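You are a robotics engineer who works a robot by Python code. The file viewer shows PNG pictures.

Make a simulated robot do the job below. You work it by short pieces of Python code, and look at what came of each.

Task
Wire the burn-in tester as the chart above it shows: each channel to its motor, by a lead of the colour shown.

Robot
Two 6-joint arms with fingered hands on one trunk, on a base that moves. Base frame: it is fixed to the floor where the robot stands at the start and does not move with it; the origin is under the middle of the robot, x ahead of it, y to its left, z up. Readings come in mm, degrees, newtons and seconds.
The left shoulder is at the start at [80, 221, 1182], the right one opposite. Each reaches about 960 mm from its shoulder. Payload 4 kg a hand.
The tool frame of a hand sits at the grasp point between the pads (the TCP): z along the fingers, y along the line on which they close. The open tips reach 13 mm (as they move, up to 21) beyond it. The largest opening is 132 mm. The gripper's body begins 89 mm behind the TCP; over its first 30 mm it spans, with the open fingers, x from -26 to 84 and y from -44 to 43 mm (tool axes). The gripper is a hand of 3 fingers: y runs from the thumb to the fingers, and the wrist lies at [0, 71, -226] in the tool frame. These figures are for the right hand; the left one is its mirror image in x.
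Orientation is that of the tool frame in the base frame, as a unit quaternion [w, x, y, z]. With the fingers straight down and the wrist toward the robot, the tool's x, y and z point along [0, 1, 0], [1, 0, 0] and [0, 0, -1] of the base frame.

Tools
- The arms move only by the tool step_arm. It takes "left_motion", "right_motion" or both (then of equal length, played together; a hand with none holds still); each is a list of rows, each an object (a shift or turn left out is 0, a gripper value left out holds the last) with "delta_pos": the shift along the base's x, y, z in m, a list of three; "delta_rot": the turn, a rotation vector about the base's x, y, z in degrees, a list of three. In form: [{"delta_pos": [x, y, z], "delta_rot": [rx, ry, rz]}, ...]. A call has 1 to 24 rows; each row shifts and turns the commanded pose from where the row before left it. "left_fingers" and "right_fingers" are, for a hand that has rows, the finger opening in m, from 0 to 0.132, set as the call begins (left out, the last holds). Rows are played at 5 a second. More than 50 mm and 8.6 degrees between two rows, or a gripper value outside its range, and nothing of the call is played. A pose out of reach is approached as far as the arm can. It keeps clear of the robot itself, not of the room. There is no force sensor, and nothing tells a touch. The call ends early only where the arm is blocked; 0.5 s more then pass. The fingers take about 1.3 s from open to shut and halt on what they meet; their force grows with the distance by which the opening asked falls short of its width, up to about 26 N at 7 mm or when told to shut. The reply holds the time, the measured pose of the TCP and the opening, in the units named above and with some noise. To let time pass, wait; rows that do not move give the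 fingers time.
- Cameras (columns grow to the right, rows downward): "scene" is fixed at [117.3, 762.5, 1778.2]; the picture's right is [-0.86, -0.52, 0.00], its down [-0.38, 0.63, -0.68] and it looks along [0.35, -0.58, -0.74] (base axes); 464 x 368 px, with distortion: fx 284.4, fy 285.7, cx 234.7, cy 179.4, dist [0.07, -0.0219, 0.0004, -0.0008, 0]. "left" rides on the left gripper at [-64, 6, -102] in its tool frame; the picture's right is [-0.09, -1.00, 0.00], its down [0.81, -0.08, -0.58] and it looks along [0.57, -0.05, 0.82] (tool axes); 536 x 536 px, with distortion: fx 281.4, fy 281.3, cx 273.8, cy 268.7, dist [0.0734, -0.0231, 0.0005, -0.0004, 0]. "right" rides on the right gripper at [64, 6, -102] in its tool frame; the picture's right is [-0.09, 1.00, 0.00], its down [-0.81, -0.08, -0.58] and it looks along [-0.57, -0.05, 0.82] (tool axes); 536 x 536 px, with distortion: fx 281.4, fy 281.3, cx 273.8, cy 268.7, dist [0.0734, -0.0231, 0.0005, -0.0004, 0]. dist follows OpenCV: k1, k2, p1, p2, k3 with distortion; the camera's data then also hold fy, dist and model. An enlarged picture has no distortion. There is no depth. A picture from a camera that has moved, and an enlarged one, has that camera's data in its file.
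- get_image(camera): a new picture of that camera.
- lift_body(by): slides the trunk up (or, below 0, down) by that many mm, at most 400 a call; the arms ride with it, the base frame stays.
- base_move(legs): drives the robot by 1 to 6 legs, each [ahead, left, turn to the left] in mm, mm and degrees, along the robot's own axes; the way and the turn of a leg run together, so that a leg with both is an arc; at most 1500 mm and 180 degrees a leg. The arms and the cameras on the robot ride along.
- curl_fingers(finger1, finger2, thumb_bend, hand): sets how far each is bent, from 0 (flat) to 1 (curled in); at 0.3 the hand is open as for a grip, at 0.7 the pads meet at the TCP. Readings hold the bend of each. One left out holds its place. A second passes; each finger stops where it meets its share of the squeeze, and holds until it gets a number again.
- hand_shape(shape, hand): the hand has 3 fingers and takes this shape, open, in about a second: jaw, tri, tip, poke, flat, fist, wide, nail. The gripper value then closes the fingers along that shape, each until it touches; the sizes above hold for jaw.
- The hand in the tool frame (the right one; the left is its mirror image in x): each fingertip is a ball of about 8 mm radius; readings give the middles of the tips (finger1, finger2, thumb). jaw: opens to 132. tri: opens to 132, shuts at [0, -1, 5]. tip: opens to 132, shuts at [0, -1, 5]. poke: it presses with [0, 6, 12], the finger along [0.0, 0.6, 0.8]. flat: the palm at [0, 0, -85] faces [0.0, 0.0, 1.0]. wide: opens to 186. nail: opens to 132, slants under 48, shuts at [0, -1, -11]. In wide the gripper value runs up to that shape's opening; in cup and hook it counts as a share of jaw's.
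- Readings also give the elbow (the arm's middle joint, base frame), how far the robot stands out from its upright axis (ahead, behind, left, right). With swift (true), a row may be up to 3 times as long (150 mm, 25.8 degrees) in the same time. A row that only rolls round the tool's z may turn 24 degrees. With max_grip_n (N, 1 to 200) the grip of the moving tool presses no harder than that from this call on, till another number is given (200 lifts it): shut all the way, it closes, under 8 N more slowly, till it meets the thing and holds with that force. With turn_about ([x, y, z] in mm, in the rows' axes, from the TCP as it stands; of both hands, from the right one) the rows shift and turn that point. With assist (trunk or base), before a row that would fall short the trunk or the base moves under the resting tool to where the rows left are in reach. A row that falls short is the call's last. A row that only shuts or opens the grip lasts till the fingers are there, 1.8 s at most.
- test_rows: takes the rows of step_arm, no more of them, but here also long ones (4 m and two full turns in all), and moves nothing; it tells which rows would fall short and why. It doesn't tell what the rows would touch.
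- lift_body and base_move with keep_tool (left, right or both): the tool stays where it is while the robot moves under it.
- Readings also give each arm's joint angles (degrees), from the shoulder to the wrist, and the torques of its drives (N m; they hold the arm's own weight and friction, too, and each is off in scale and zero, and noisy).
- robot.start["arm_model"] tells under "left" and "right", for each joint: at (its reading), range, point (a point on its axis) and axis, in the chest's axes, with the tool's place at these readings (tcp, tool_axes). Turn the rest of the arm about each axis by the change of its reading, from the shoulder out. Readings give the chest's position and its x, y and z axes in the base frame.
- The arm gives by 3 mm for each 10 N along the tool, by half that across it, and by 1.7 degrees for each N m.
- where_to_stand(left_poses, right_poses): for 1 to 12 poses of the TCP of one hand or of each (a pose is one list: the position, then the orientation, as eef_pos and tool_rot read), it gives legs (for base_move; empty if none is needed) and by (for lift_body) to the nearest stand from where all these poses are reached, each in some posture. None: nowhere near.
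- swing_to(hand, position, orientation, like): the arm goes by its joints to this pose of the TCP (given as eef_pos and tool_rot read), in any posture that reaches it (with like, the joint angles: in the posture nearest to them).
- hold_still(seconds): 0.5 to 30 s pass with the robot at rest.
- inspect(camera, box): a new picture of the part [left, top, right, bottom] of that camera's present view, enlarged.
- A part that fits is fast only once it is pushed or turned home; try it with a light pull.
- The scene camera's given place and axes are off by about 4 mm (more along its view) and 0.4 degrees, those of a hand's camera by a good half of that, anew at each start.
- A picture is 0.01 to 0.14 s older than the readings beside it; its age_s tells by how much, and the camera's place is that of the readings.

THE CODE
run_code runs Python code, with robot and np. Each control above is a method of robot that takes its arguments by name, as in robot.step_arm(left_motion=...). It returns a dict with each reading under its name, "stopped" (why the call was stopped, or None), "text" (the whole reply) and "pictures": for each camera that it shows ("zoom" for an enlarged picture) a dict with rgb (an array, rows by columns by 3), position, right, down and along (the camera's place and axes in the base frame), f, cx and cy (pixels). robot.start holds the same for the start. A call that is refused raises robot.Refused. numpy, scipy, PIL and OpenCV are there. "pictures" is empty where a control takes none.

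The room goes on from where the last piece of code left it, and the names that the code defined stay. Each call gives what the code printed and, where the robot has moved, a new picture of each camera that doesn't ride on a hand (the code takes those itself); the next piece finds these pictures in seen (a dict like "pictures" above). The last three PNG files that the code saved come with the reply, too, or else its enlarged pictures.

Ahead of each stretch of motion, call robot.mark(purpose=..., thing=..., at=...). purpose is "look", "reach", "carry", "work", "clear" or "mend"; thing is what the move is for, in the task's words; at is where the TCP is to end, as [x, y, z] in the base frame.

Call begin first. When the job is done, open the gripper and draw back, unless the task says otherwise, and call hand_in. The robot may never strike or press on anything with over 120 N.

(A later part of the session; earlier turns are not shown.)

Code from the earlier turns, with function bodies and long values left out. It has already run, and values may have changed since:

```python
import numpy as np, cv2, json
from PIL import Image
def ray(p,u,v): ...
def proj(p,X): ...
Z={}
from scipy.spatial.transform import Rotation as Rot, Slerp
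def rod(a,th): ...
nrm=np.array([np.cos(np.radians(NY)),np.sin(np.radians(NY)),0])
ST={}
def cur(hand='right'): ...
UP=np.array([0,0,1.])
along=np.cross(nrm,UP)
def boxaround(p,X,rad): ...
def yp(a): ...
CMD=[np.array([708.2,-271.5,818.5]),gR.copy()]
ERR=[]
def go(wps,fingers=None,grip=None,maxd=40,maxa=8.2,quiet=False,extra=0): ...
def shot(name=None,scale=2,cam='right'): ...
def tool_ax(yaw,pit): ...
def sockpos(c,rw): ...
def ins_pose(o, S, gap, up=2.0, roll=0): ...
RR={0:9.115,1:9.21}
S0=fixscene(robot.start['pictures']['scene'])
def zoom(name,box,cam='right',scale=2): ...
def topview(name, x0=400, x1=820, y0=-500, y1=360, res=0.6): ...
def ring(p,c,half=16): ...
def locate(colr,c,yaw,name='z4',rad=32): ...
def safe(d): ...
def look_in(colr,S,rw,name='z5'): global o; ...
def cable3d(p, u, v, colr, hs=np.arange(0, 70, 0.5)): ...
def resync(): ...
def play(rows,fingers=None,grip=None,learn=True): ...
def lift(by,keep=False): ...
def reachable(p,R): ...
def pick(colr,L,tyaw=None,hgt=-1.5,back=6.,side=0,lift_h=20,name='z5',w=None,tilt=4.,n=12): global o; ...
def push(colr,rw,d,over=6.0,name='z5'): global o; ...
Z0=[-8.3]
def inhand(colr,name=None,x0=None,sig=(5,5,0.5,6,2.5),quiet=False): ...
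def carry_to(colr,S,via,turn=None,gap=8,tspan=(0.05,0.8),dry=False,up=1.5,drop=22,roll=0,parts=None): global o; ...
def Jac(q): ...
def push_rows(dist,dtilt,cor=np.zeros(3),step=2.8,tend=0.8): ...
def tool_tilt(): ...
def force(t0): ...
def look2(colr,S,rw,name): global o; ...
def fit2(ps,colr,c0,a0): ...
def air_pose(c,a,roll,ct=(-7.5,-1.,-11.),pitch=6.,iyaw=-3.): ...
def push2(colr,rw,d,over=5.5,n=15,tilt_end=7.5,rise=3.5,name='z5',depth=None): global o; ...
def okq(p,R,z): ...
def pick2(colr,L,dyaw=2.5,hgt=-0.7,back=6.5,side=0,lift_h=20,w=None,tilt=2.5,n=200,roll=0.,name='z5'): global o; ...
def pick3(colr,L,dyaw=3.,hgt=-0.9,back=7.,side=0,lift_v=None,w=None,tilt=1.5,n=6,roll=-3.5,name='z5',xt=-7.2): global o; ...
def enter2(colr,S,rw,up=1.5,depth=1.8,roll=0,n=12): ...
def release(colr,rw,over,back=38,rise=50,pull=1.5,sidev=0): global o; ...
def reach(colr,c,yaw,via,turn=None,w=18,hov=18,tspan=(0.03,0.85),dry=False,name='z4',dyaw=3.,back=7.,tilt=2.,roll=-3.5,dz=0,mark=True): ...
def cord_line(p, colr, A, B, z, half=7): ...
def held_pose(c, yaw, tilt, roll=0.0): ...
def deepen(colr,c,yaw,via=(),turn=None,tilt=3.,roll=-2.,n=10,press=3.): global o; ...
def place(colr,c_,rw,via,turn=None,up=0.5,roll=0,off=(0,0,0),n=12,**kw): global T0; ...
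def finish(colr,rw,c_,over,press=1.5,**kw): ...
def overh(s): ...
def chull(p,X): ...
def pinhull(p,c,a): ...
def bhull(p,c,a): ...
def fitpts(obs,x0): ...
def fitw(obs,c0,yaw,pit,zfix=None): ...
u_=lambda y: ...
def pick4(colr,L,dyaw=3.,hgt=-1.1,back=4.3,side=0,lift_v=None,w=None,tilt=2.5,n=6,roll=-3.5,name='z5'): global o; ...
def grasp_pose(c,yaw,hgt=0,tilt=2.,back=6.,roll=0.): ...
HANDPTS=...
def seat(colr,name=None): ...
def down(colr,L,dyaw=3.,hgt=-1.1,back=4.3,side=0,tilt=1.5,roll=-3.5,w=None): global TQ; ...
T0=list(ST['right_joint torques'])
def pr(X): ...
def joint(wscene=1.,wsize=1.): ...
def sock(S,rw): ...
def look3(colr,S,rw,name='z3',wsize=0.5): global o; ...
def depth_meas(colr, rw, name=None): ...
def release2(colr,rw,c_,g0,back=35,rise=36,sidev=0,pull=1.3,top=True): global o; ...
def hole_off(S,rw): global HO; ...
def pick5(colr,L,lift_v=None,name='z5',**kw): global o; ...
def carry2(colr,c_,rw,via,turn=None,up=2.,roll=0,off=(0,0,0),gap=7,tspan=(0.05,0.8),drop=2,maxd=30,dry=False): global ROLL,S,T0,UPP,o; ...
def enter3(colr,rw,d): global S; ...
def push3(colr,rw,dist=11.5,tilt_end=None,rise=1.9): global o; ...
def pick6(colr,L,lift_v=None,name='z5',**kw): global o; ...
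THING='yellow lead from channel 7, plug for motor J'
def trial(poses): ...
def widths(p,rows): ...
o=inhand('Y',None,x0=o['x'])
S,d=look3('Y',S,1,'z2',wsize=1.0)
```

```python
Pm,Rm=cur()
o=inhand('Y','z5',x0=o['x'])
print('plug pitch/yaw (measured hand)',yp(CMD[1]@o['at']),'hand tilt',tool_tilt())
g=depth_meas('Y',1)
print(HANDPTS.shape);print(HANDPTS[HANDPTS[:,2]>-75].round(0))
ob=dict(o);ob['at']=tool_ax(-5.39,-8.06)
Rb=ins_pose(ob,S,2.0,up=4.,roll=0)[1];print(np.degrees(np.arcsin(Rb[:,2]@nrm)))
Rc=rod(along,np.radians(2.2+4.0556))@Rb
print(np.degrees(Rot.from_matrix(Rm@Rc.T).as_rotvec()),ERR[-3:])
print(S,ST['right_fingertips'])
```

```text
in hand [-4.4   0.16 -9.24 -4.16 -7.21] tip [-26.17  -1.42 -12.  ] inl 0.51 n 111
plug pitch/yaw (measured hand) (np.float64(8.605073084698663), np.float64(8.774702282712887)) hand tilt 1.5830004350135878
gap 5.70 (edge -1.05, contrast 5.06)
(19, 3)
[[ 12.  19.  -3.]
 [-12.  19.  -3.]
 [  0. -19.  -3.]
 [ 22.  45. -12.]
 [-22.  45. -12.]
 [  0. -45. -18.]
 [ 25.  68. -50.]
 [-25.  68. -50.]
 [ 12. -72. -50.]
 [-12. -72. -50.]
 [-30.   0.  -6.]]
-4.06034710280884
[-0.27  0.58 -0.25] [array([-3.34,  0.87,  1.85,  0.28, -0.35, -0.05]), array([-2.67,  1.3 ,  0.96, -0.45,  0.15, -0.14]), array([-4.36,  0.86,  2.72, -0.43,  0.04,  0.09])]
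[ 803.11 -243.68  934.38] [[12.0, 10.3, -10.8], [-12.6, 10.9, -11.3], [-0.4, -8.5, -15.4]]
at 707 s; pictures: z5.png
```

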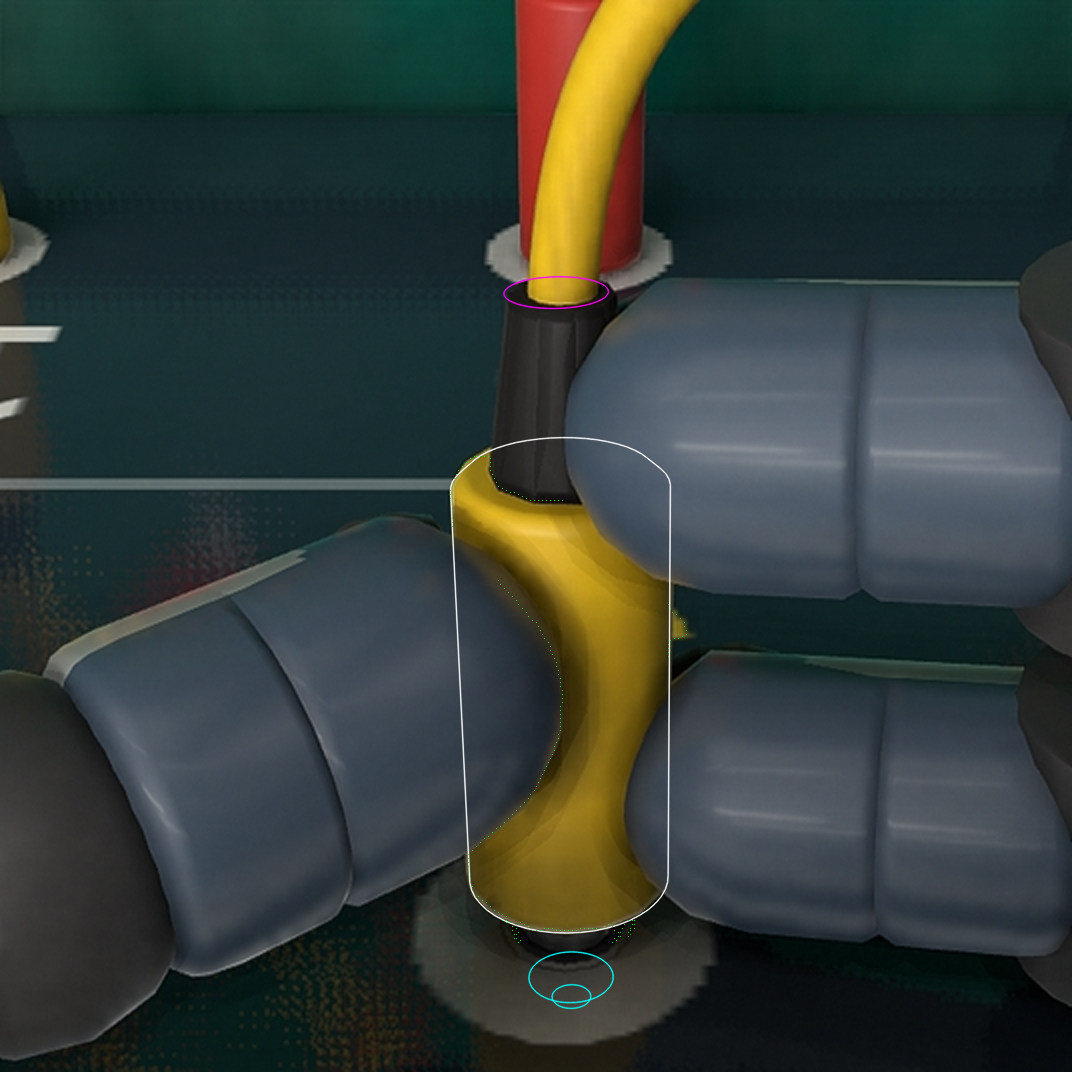

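```python
bs=robot.get_image(camera='scene')['pictures']['scene']
uv=proj(S0,np.array([790,-220,985.]))[0];print(uv)
pS=zoom('z1',[uv[0]-20,uv[1]-16,uv[0]+20,uv[1]+16],'scene')
b=shot('r2')
pM=zoom('z2',[150,330,450,536])
print(pS['rgb'].shape,pM['rgb'].shape)
```

```text
[221.67 109.19]
(374, 464, 3) (536, 536, 3)
at 707 s; pictures: z1.png, r2.png, z2.png
```

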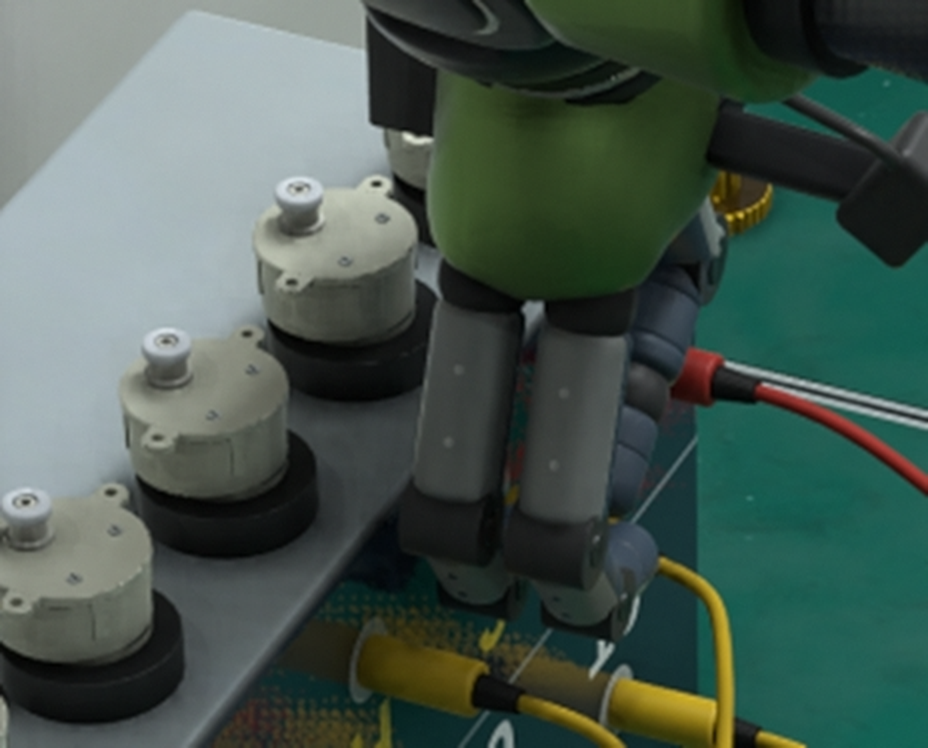

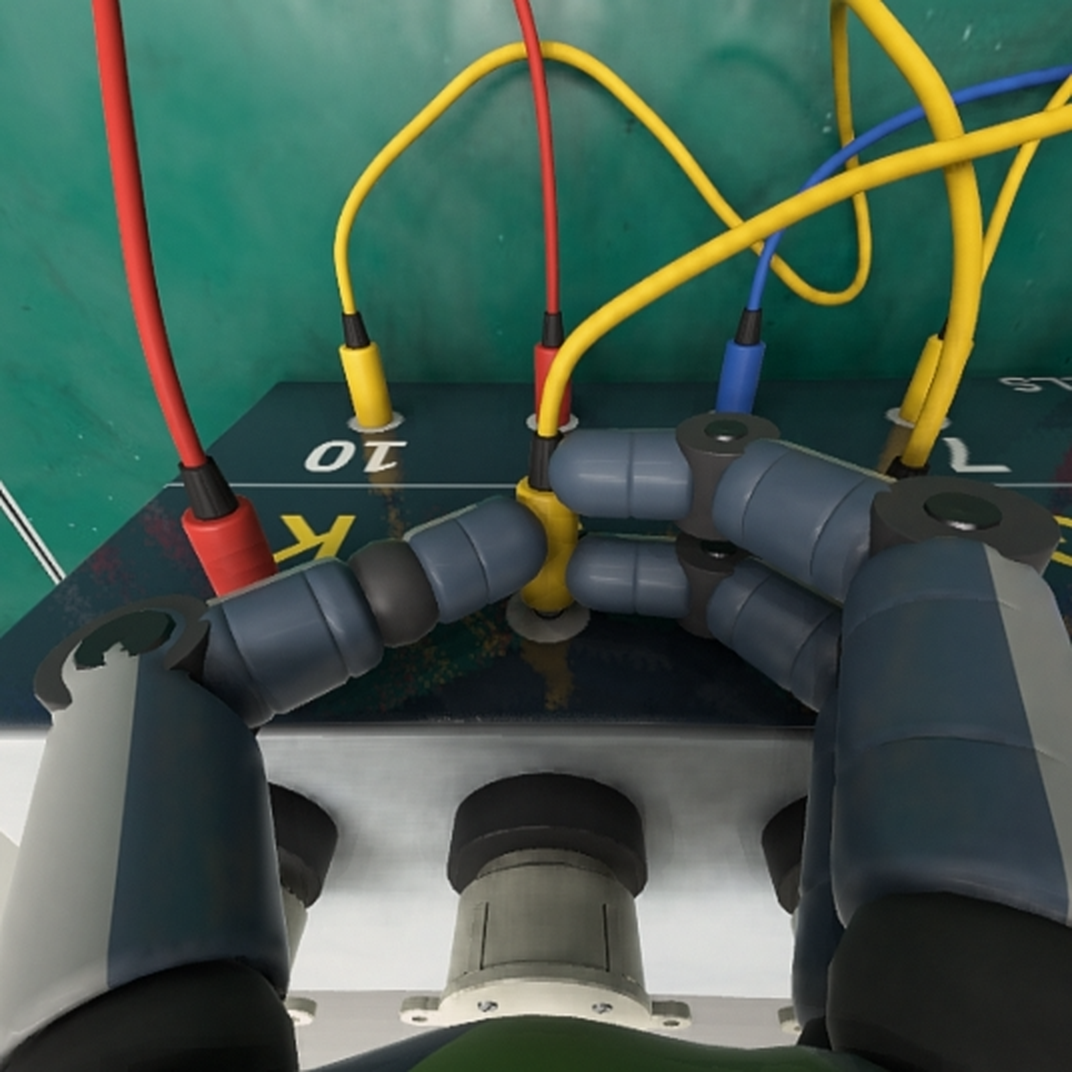

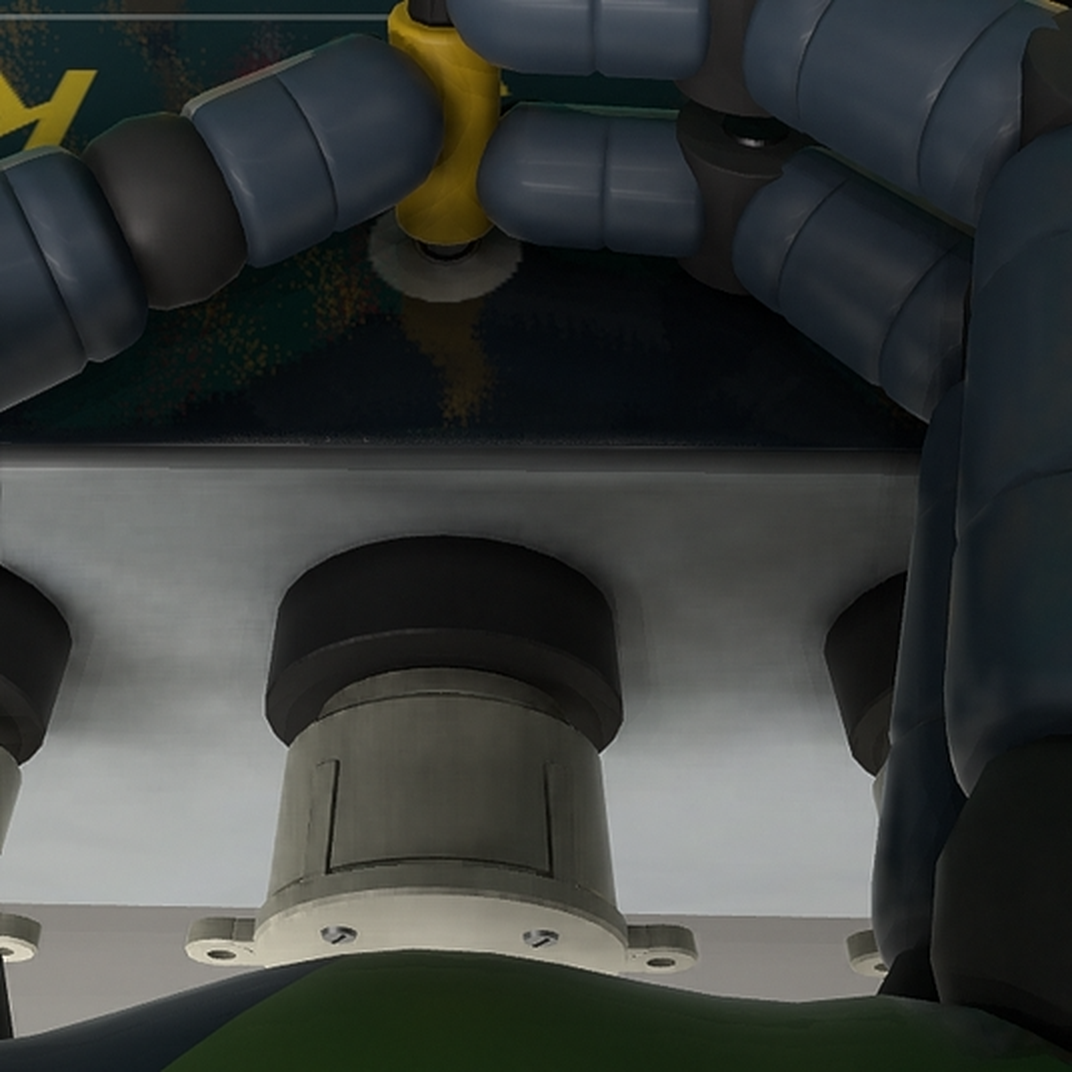

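```python
b=shot();pz=zoom(None,boxaround(b,S,22));r_=ring(pz,S);Xs=pz['position']+(r_[0]-pz['position'])*RR[1]/r_[1];print('socket (in resynced frame)',Xs,r_[1],r_[2], CMD[1].T@(Xs-CMD[0]))
def hit(p,u,v,P,n):
    o_,d_=ray(p,u,v);return o_+d_*((P-o_)@n)/(d_@n)
e=hit(pM,450/2,455/2,Xs,nrm);print('top edge',e-Xs,CMD[1].T@(e-CMD[0]))
h=hit(pM,445/2,535/2,e+UP*1.0,UP);print('hub front setback',(h-Xs)@nrm)
h2=hit(pM,445/2,888/2,h+nrm*3,nrm);print('motor top',h2-Xs,CMD[1].T@(h2-CMD[0]))
Fc=CMD[0]+CMD[1]@(o['ct']+o['at']*13);print('face to panel',(Xs-Fc)@nrm,'tip rel',(CMD[0]+CMD[1]@o['tipt']-Xs)@np.c_[nrm,along,UP])
# finger joints from the picture: discs of the rear finger (x = +12+9.5)
b=Z['r2']
for nm,(u,v),xx in [('DIP',(722,430),22.0),('PIP',(965,510),23.0)]:
    X=hit(b,u/2,v/2,CMD[0]+CMD[1][:,0]*xx,CMD[1][:,0]);print(nm,CMD[1].T@(X-CMD[0]))
```

```text
socket (in resynced frame) [ 801.73 -242.66  935.96] 9.462508811792084 410 [-21.89  -1.44 -10.7 ]
top edge [-0.13  0.96 29.47] [-22.74  -1.04 -40.17]
hub front setback 12.417283735353013
motor top [15.16  2.99 60.13] [-38.89  -2.98 -70.39]
face to panel 4.6707802092762405 tip rel [ 4.22 -0.42  1.41]
DIP [ 22.    30.32 -19.49]
PIP [ 23.    49.87 -47.7 ]
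at 707 s; pictures: 3110_zoom.png
```

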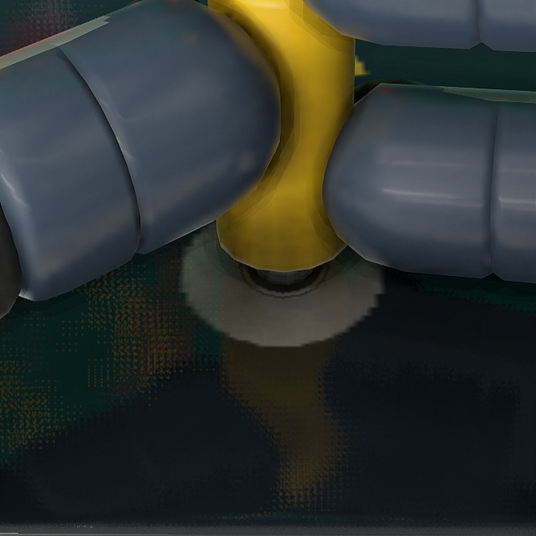

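```python
CMD[0]=np.array([790.36,-245.94,925.45]);CMD[1]=Rc.copy()
o=inhand('Y',None,x0=o['x'])
tipc=CMD[0]+CMD[1]@o['tipt'];Rn=rod(along,np.radians(-6.2))@CMD[1]
Pn=tipc-nrm*5.5+UP*0.3-Rn@o['tipt']
print(Pn-CMD[0],np.degrees(np.arcsin(Rn[:,2]@nrm)))
robot.mark(purpose='mend',thing=THING,at=Pn.tolist())
go([(Pn,Rn)],maxd=3,maxa=2.2,extra=1)
force(T0);s=seat('Y','z3');o=inhand('Y',None,x0=o['x']);print(yp(cur()[1]@o['at']));g=depth_meas('Y',1);zoom('z4',[240,275,300,335])
```

```text
in hand [-4.33  0.17 -9.32 -4.22 -6.82] tip [-26.12  -1.44 -11.93] inl 0.55 n 109
[-6.68 -0.89  3.15] -4.004751895460439
t 708.1 cmd [ 783.68 -246.83  928.6 ] meas-cmd [-1.98  0.43  0.  ] [-0.21  0.11  0.08] w 5.2
force fwd 4.5 along -1.6 up 1.8, moment about left 0.52
seat: thumb 557.2 finger 618.6 gap 61.4 | front 929.6 junction 502.1 length 427.4 w 5.2
in hand [-4.35 -0.13 -9.27 -5.22 -5.31] tip [-26.17  -2.12 -11.31] inl 0.58 n 108
(np.float64(7.813989796550257), np.float64(1.1568893173032915))
gap 0.00 (edge -0.15, contrast 4.53)
at 708 s; pictures: scene, z3.png, z4.png
```

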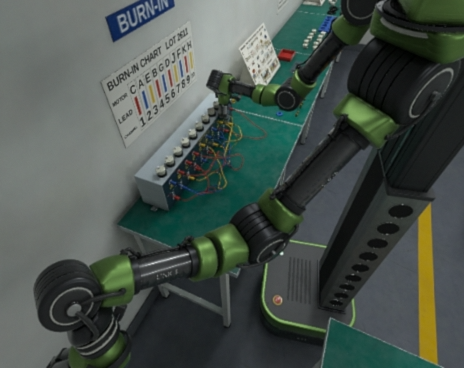

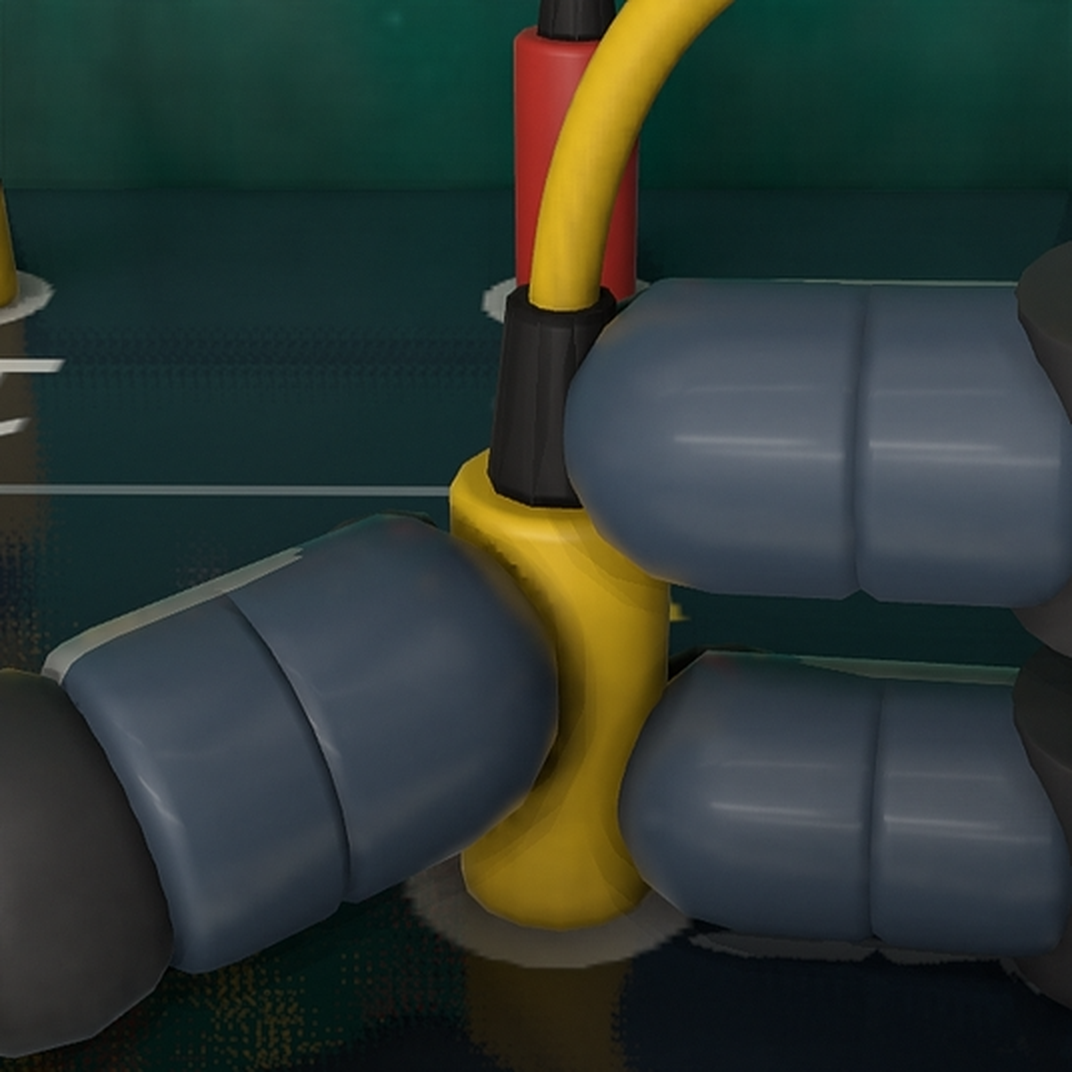

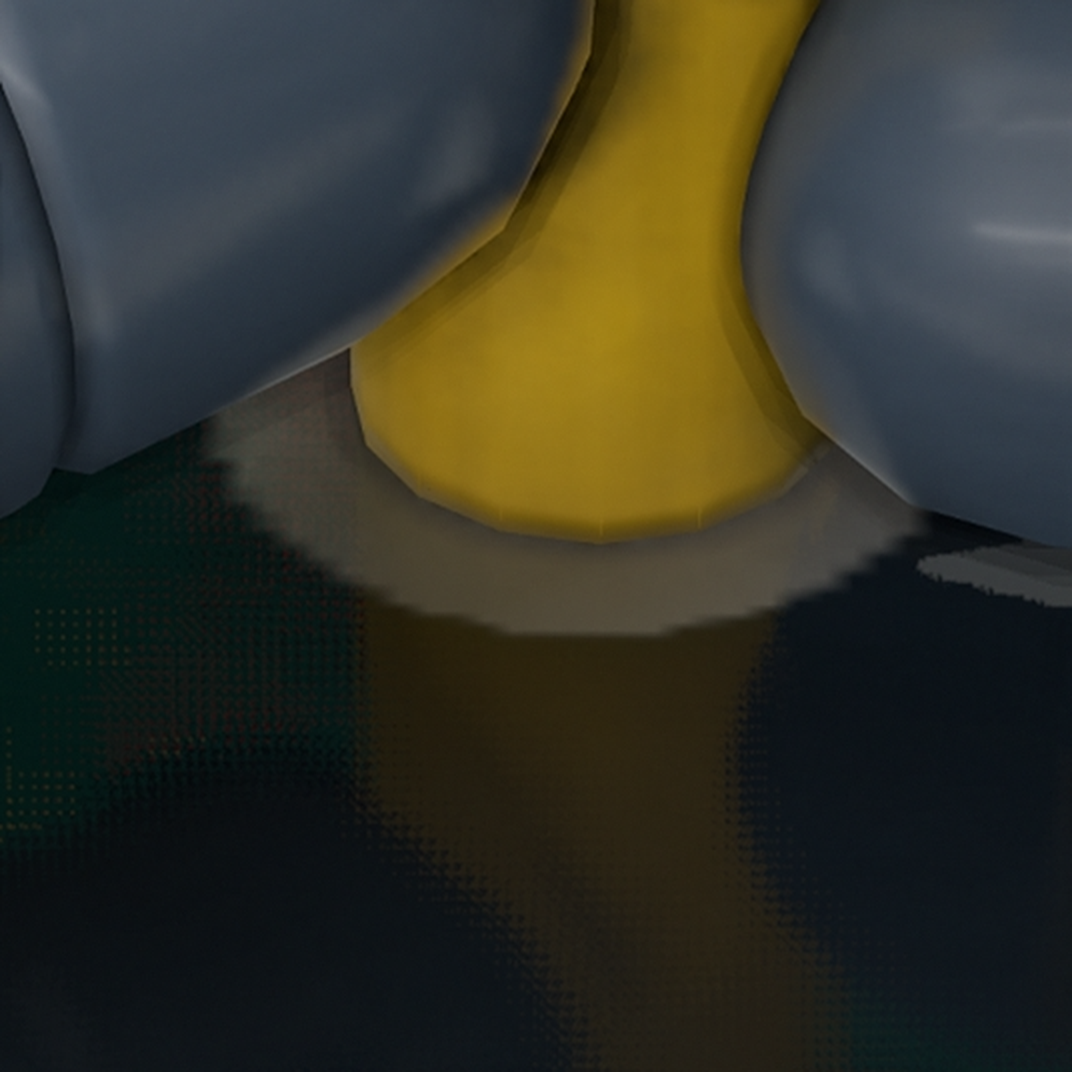

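```python
robot.mark(purpose='work',thing=THING,at=(CMD[0]-4.6*nrm).tolist())
release2('Y',1,9,0.1,back=38,rise=36,pull=2.0,top=False)
topview('top',x0=480,x1=960,y0=-520,y1=300,res=0.55)
```

```text
force fwd -3.4 along -2.0 up 3.1, moment about left 0.32
gap -0.10 (edge -0.00, contrast 4.01)
t 711.2 cmd [ 741.55 -252.45  964.6 ] meas-cmd [-3.35  1.25  0.7 ] [-0.11  0.24  0.19] w 20.2
at 711 s; pictures: scene, z1.png, z5.png, top.png
```

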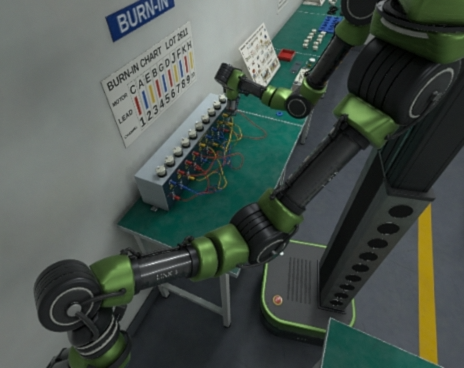

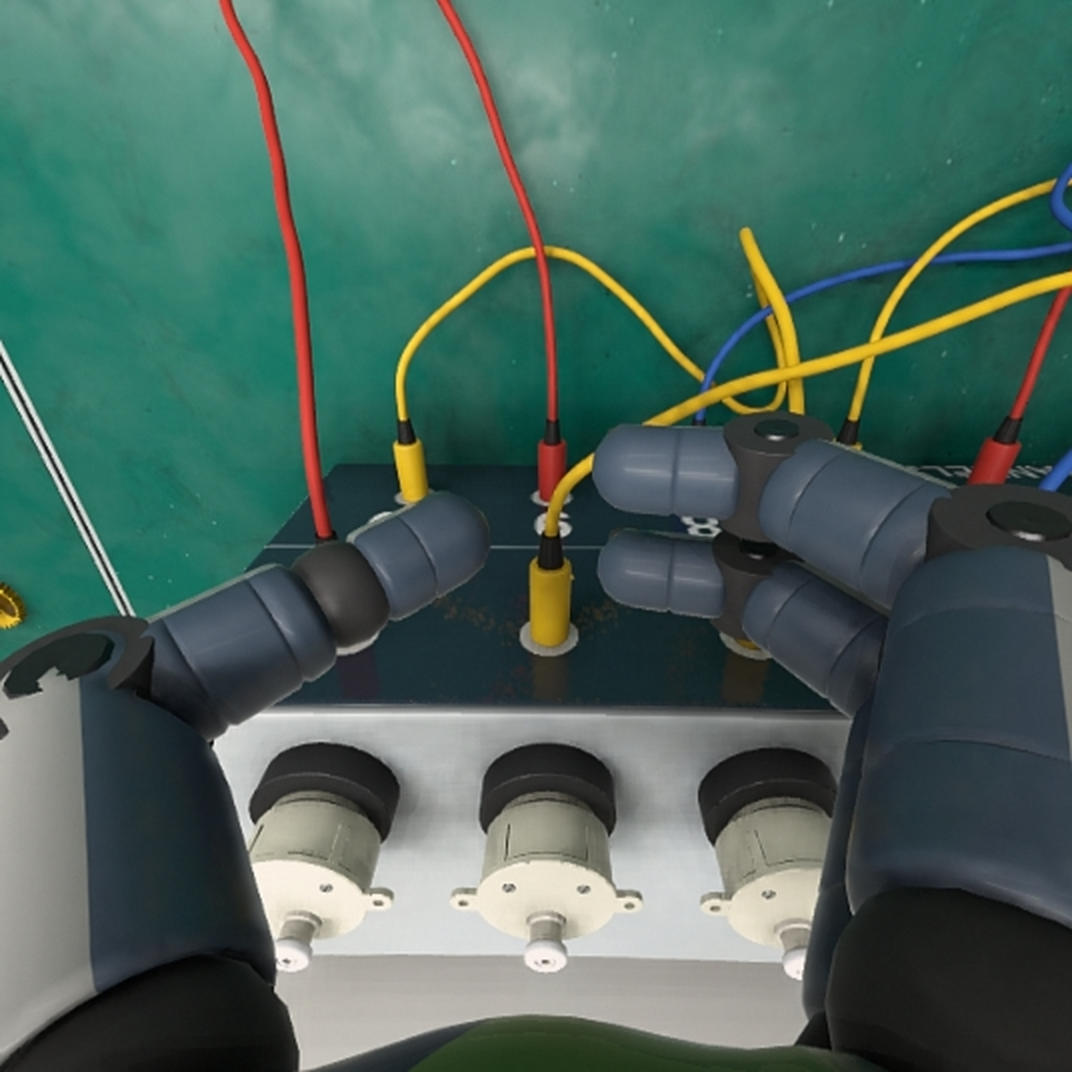

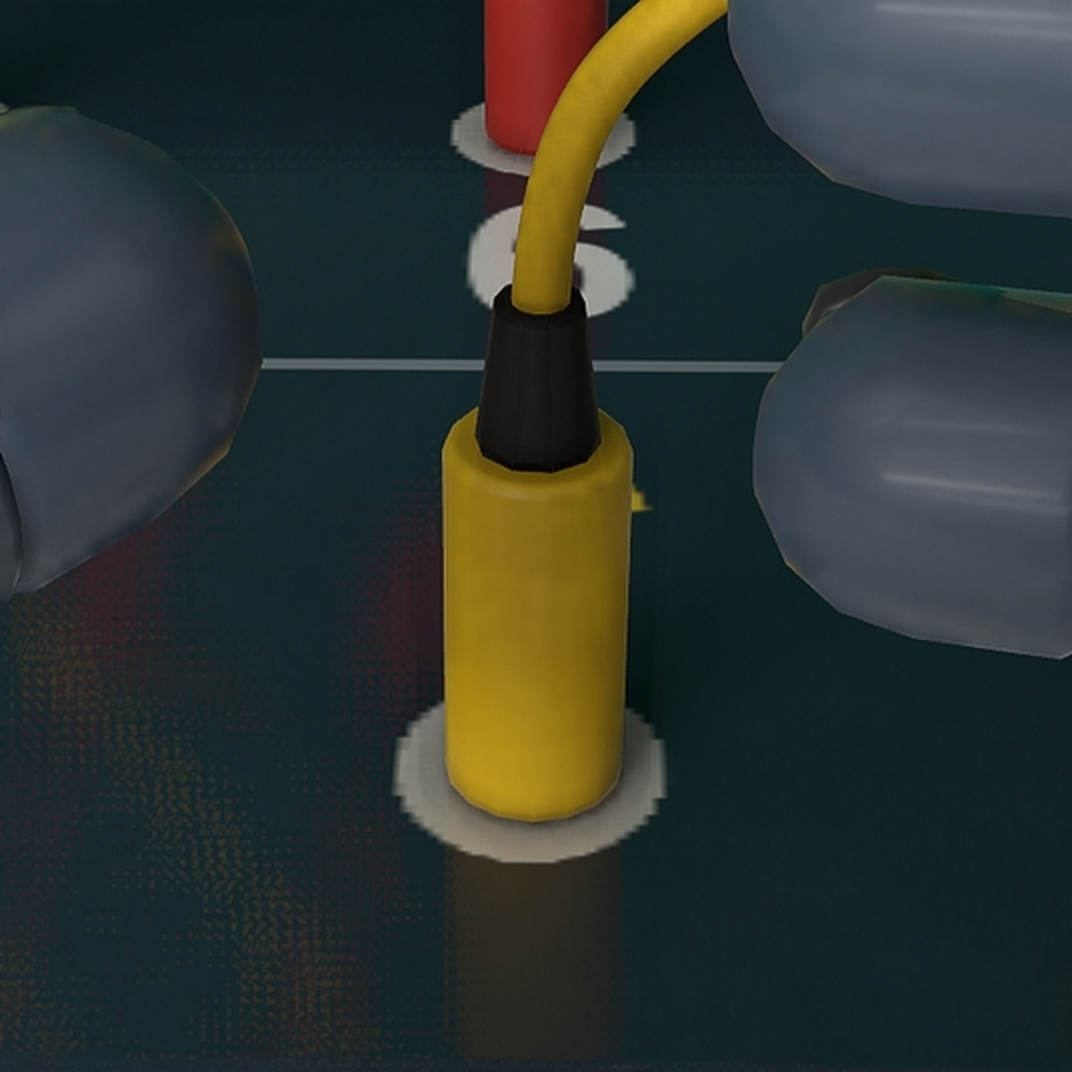

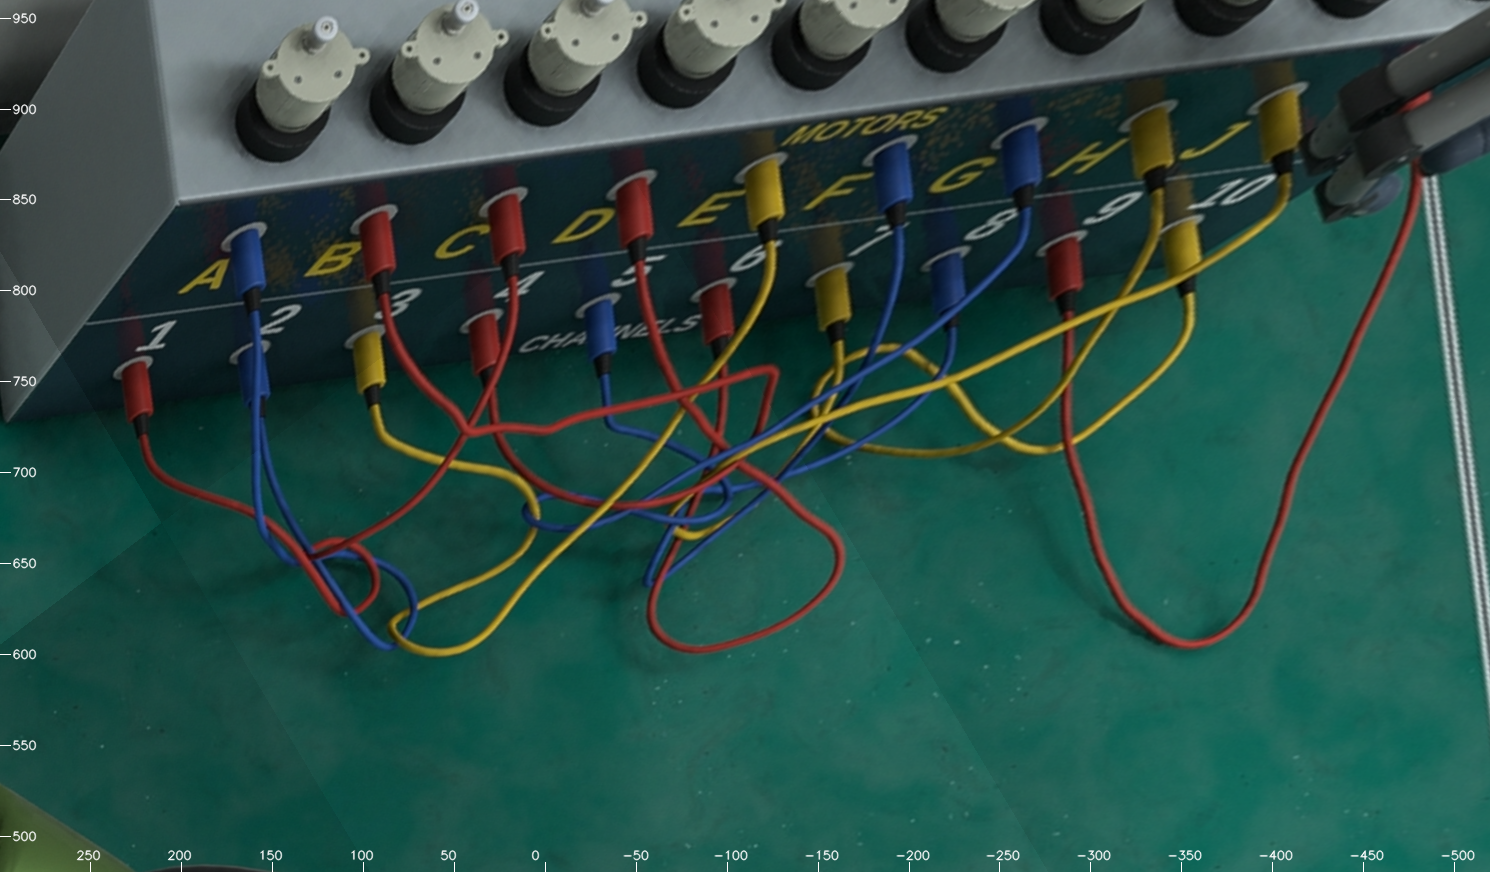

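```python
tiles={}
for rw in (0,1):
    for c_ in range(1,11):
        Sx=sockpos(c_,rw);uv=proj(S0,Sx-nrm*15)[0]
        p=zoom(None,[uv[0]-39,uv[1]-31,uv[0]+39,uv[1]+31],'scene')
        # rectify on the horizontal plane through the socket: right = along, down = out of the panel
        gs=np.arange(-18,18,0.125);gt=np.arange(-16,44,0.125)
        X=Sx[None,None,:]+gs[None,:,None]*along-gt[:,None,None]*nrm
        w=proj(p,X.reshape(-1,3)).reshape(len(gt),len(gs),2).astype(np.float32)
        tiles[(c_,rw)]=cv2.remap(p['rgb'],w[...,0],w[...,1],cv2.INTER_CUBIC)
for k,cols in enumerate([range(1,6),range(6,11)]):
    Image.fromarray(np.vstack([np.hstack([tiles[(c_,rw)] for c_ in cols]) for rw in (1,0)])).save('chk%d.png'%k)
```

```text
at 711 s; pictures: chk0.png, chk1.png
```

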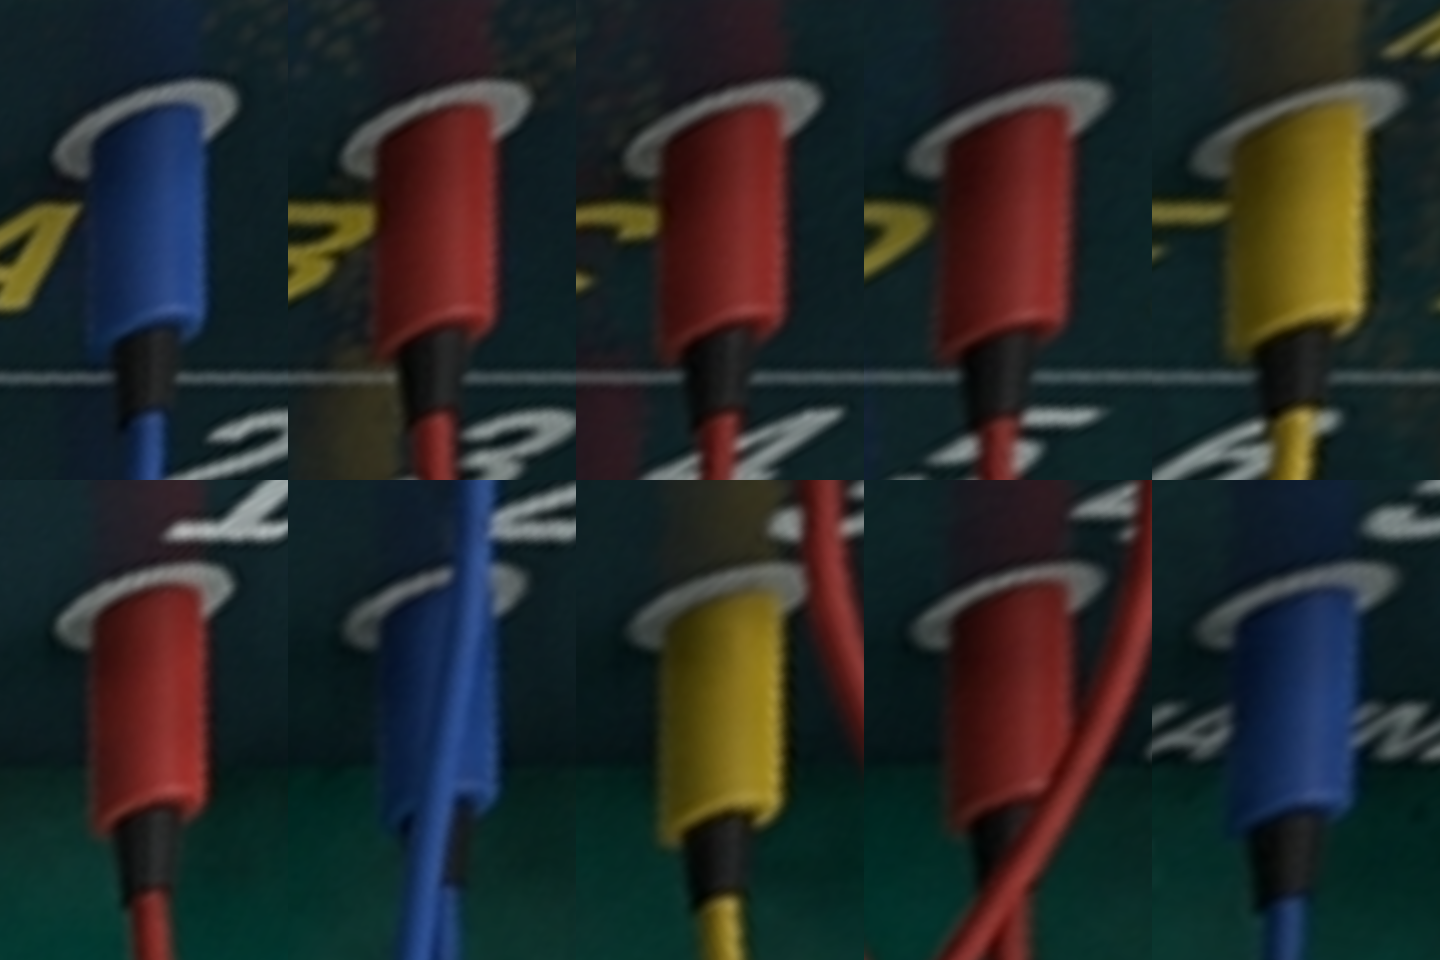

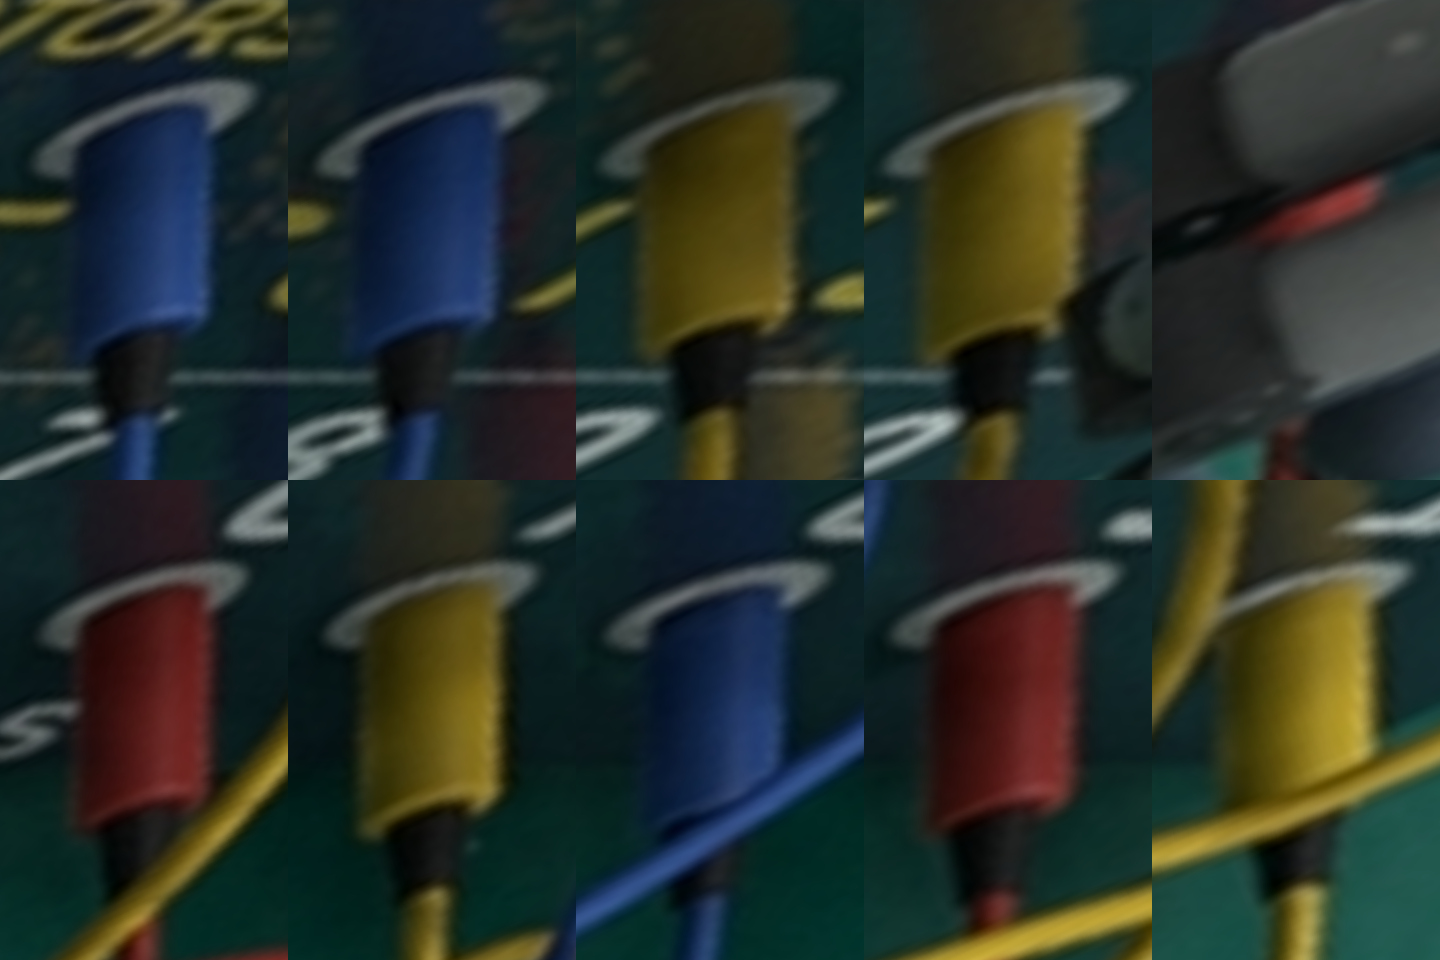

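```python
S3=sockpos(3,0);print(S3)
uv=proj(S0,S3-nrm*60+UP*30)[0]
pSc=zoom('z1',[uv[0]-26,uv[1]-21,uv[0]+26,uv[1]+21],'scene',scale=3)
pL=shot('z2',cam='left');print(pL['position'],pL['along'],proj(pL,S3))
b=shot();print(b['position'],proj(b,S3))
```

```text
[749.6  124.83 841.4 ]
[ 388.3  733.5 1221.3] [-0.11  0.84 -0.54] [[245.72 785.56]]
[ 686.59 -257.77 1071.7 ] [[712.78 246.71]]
at 711 s; pictures: z1.png, z2.png
```

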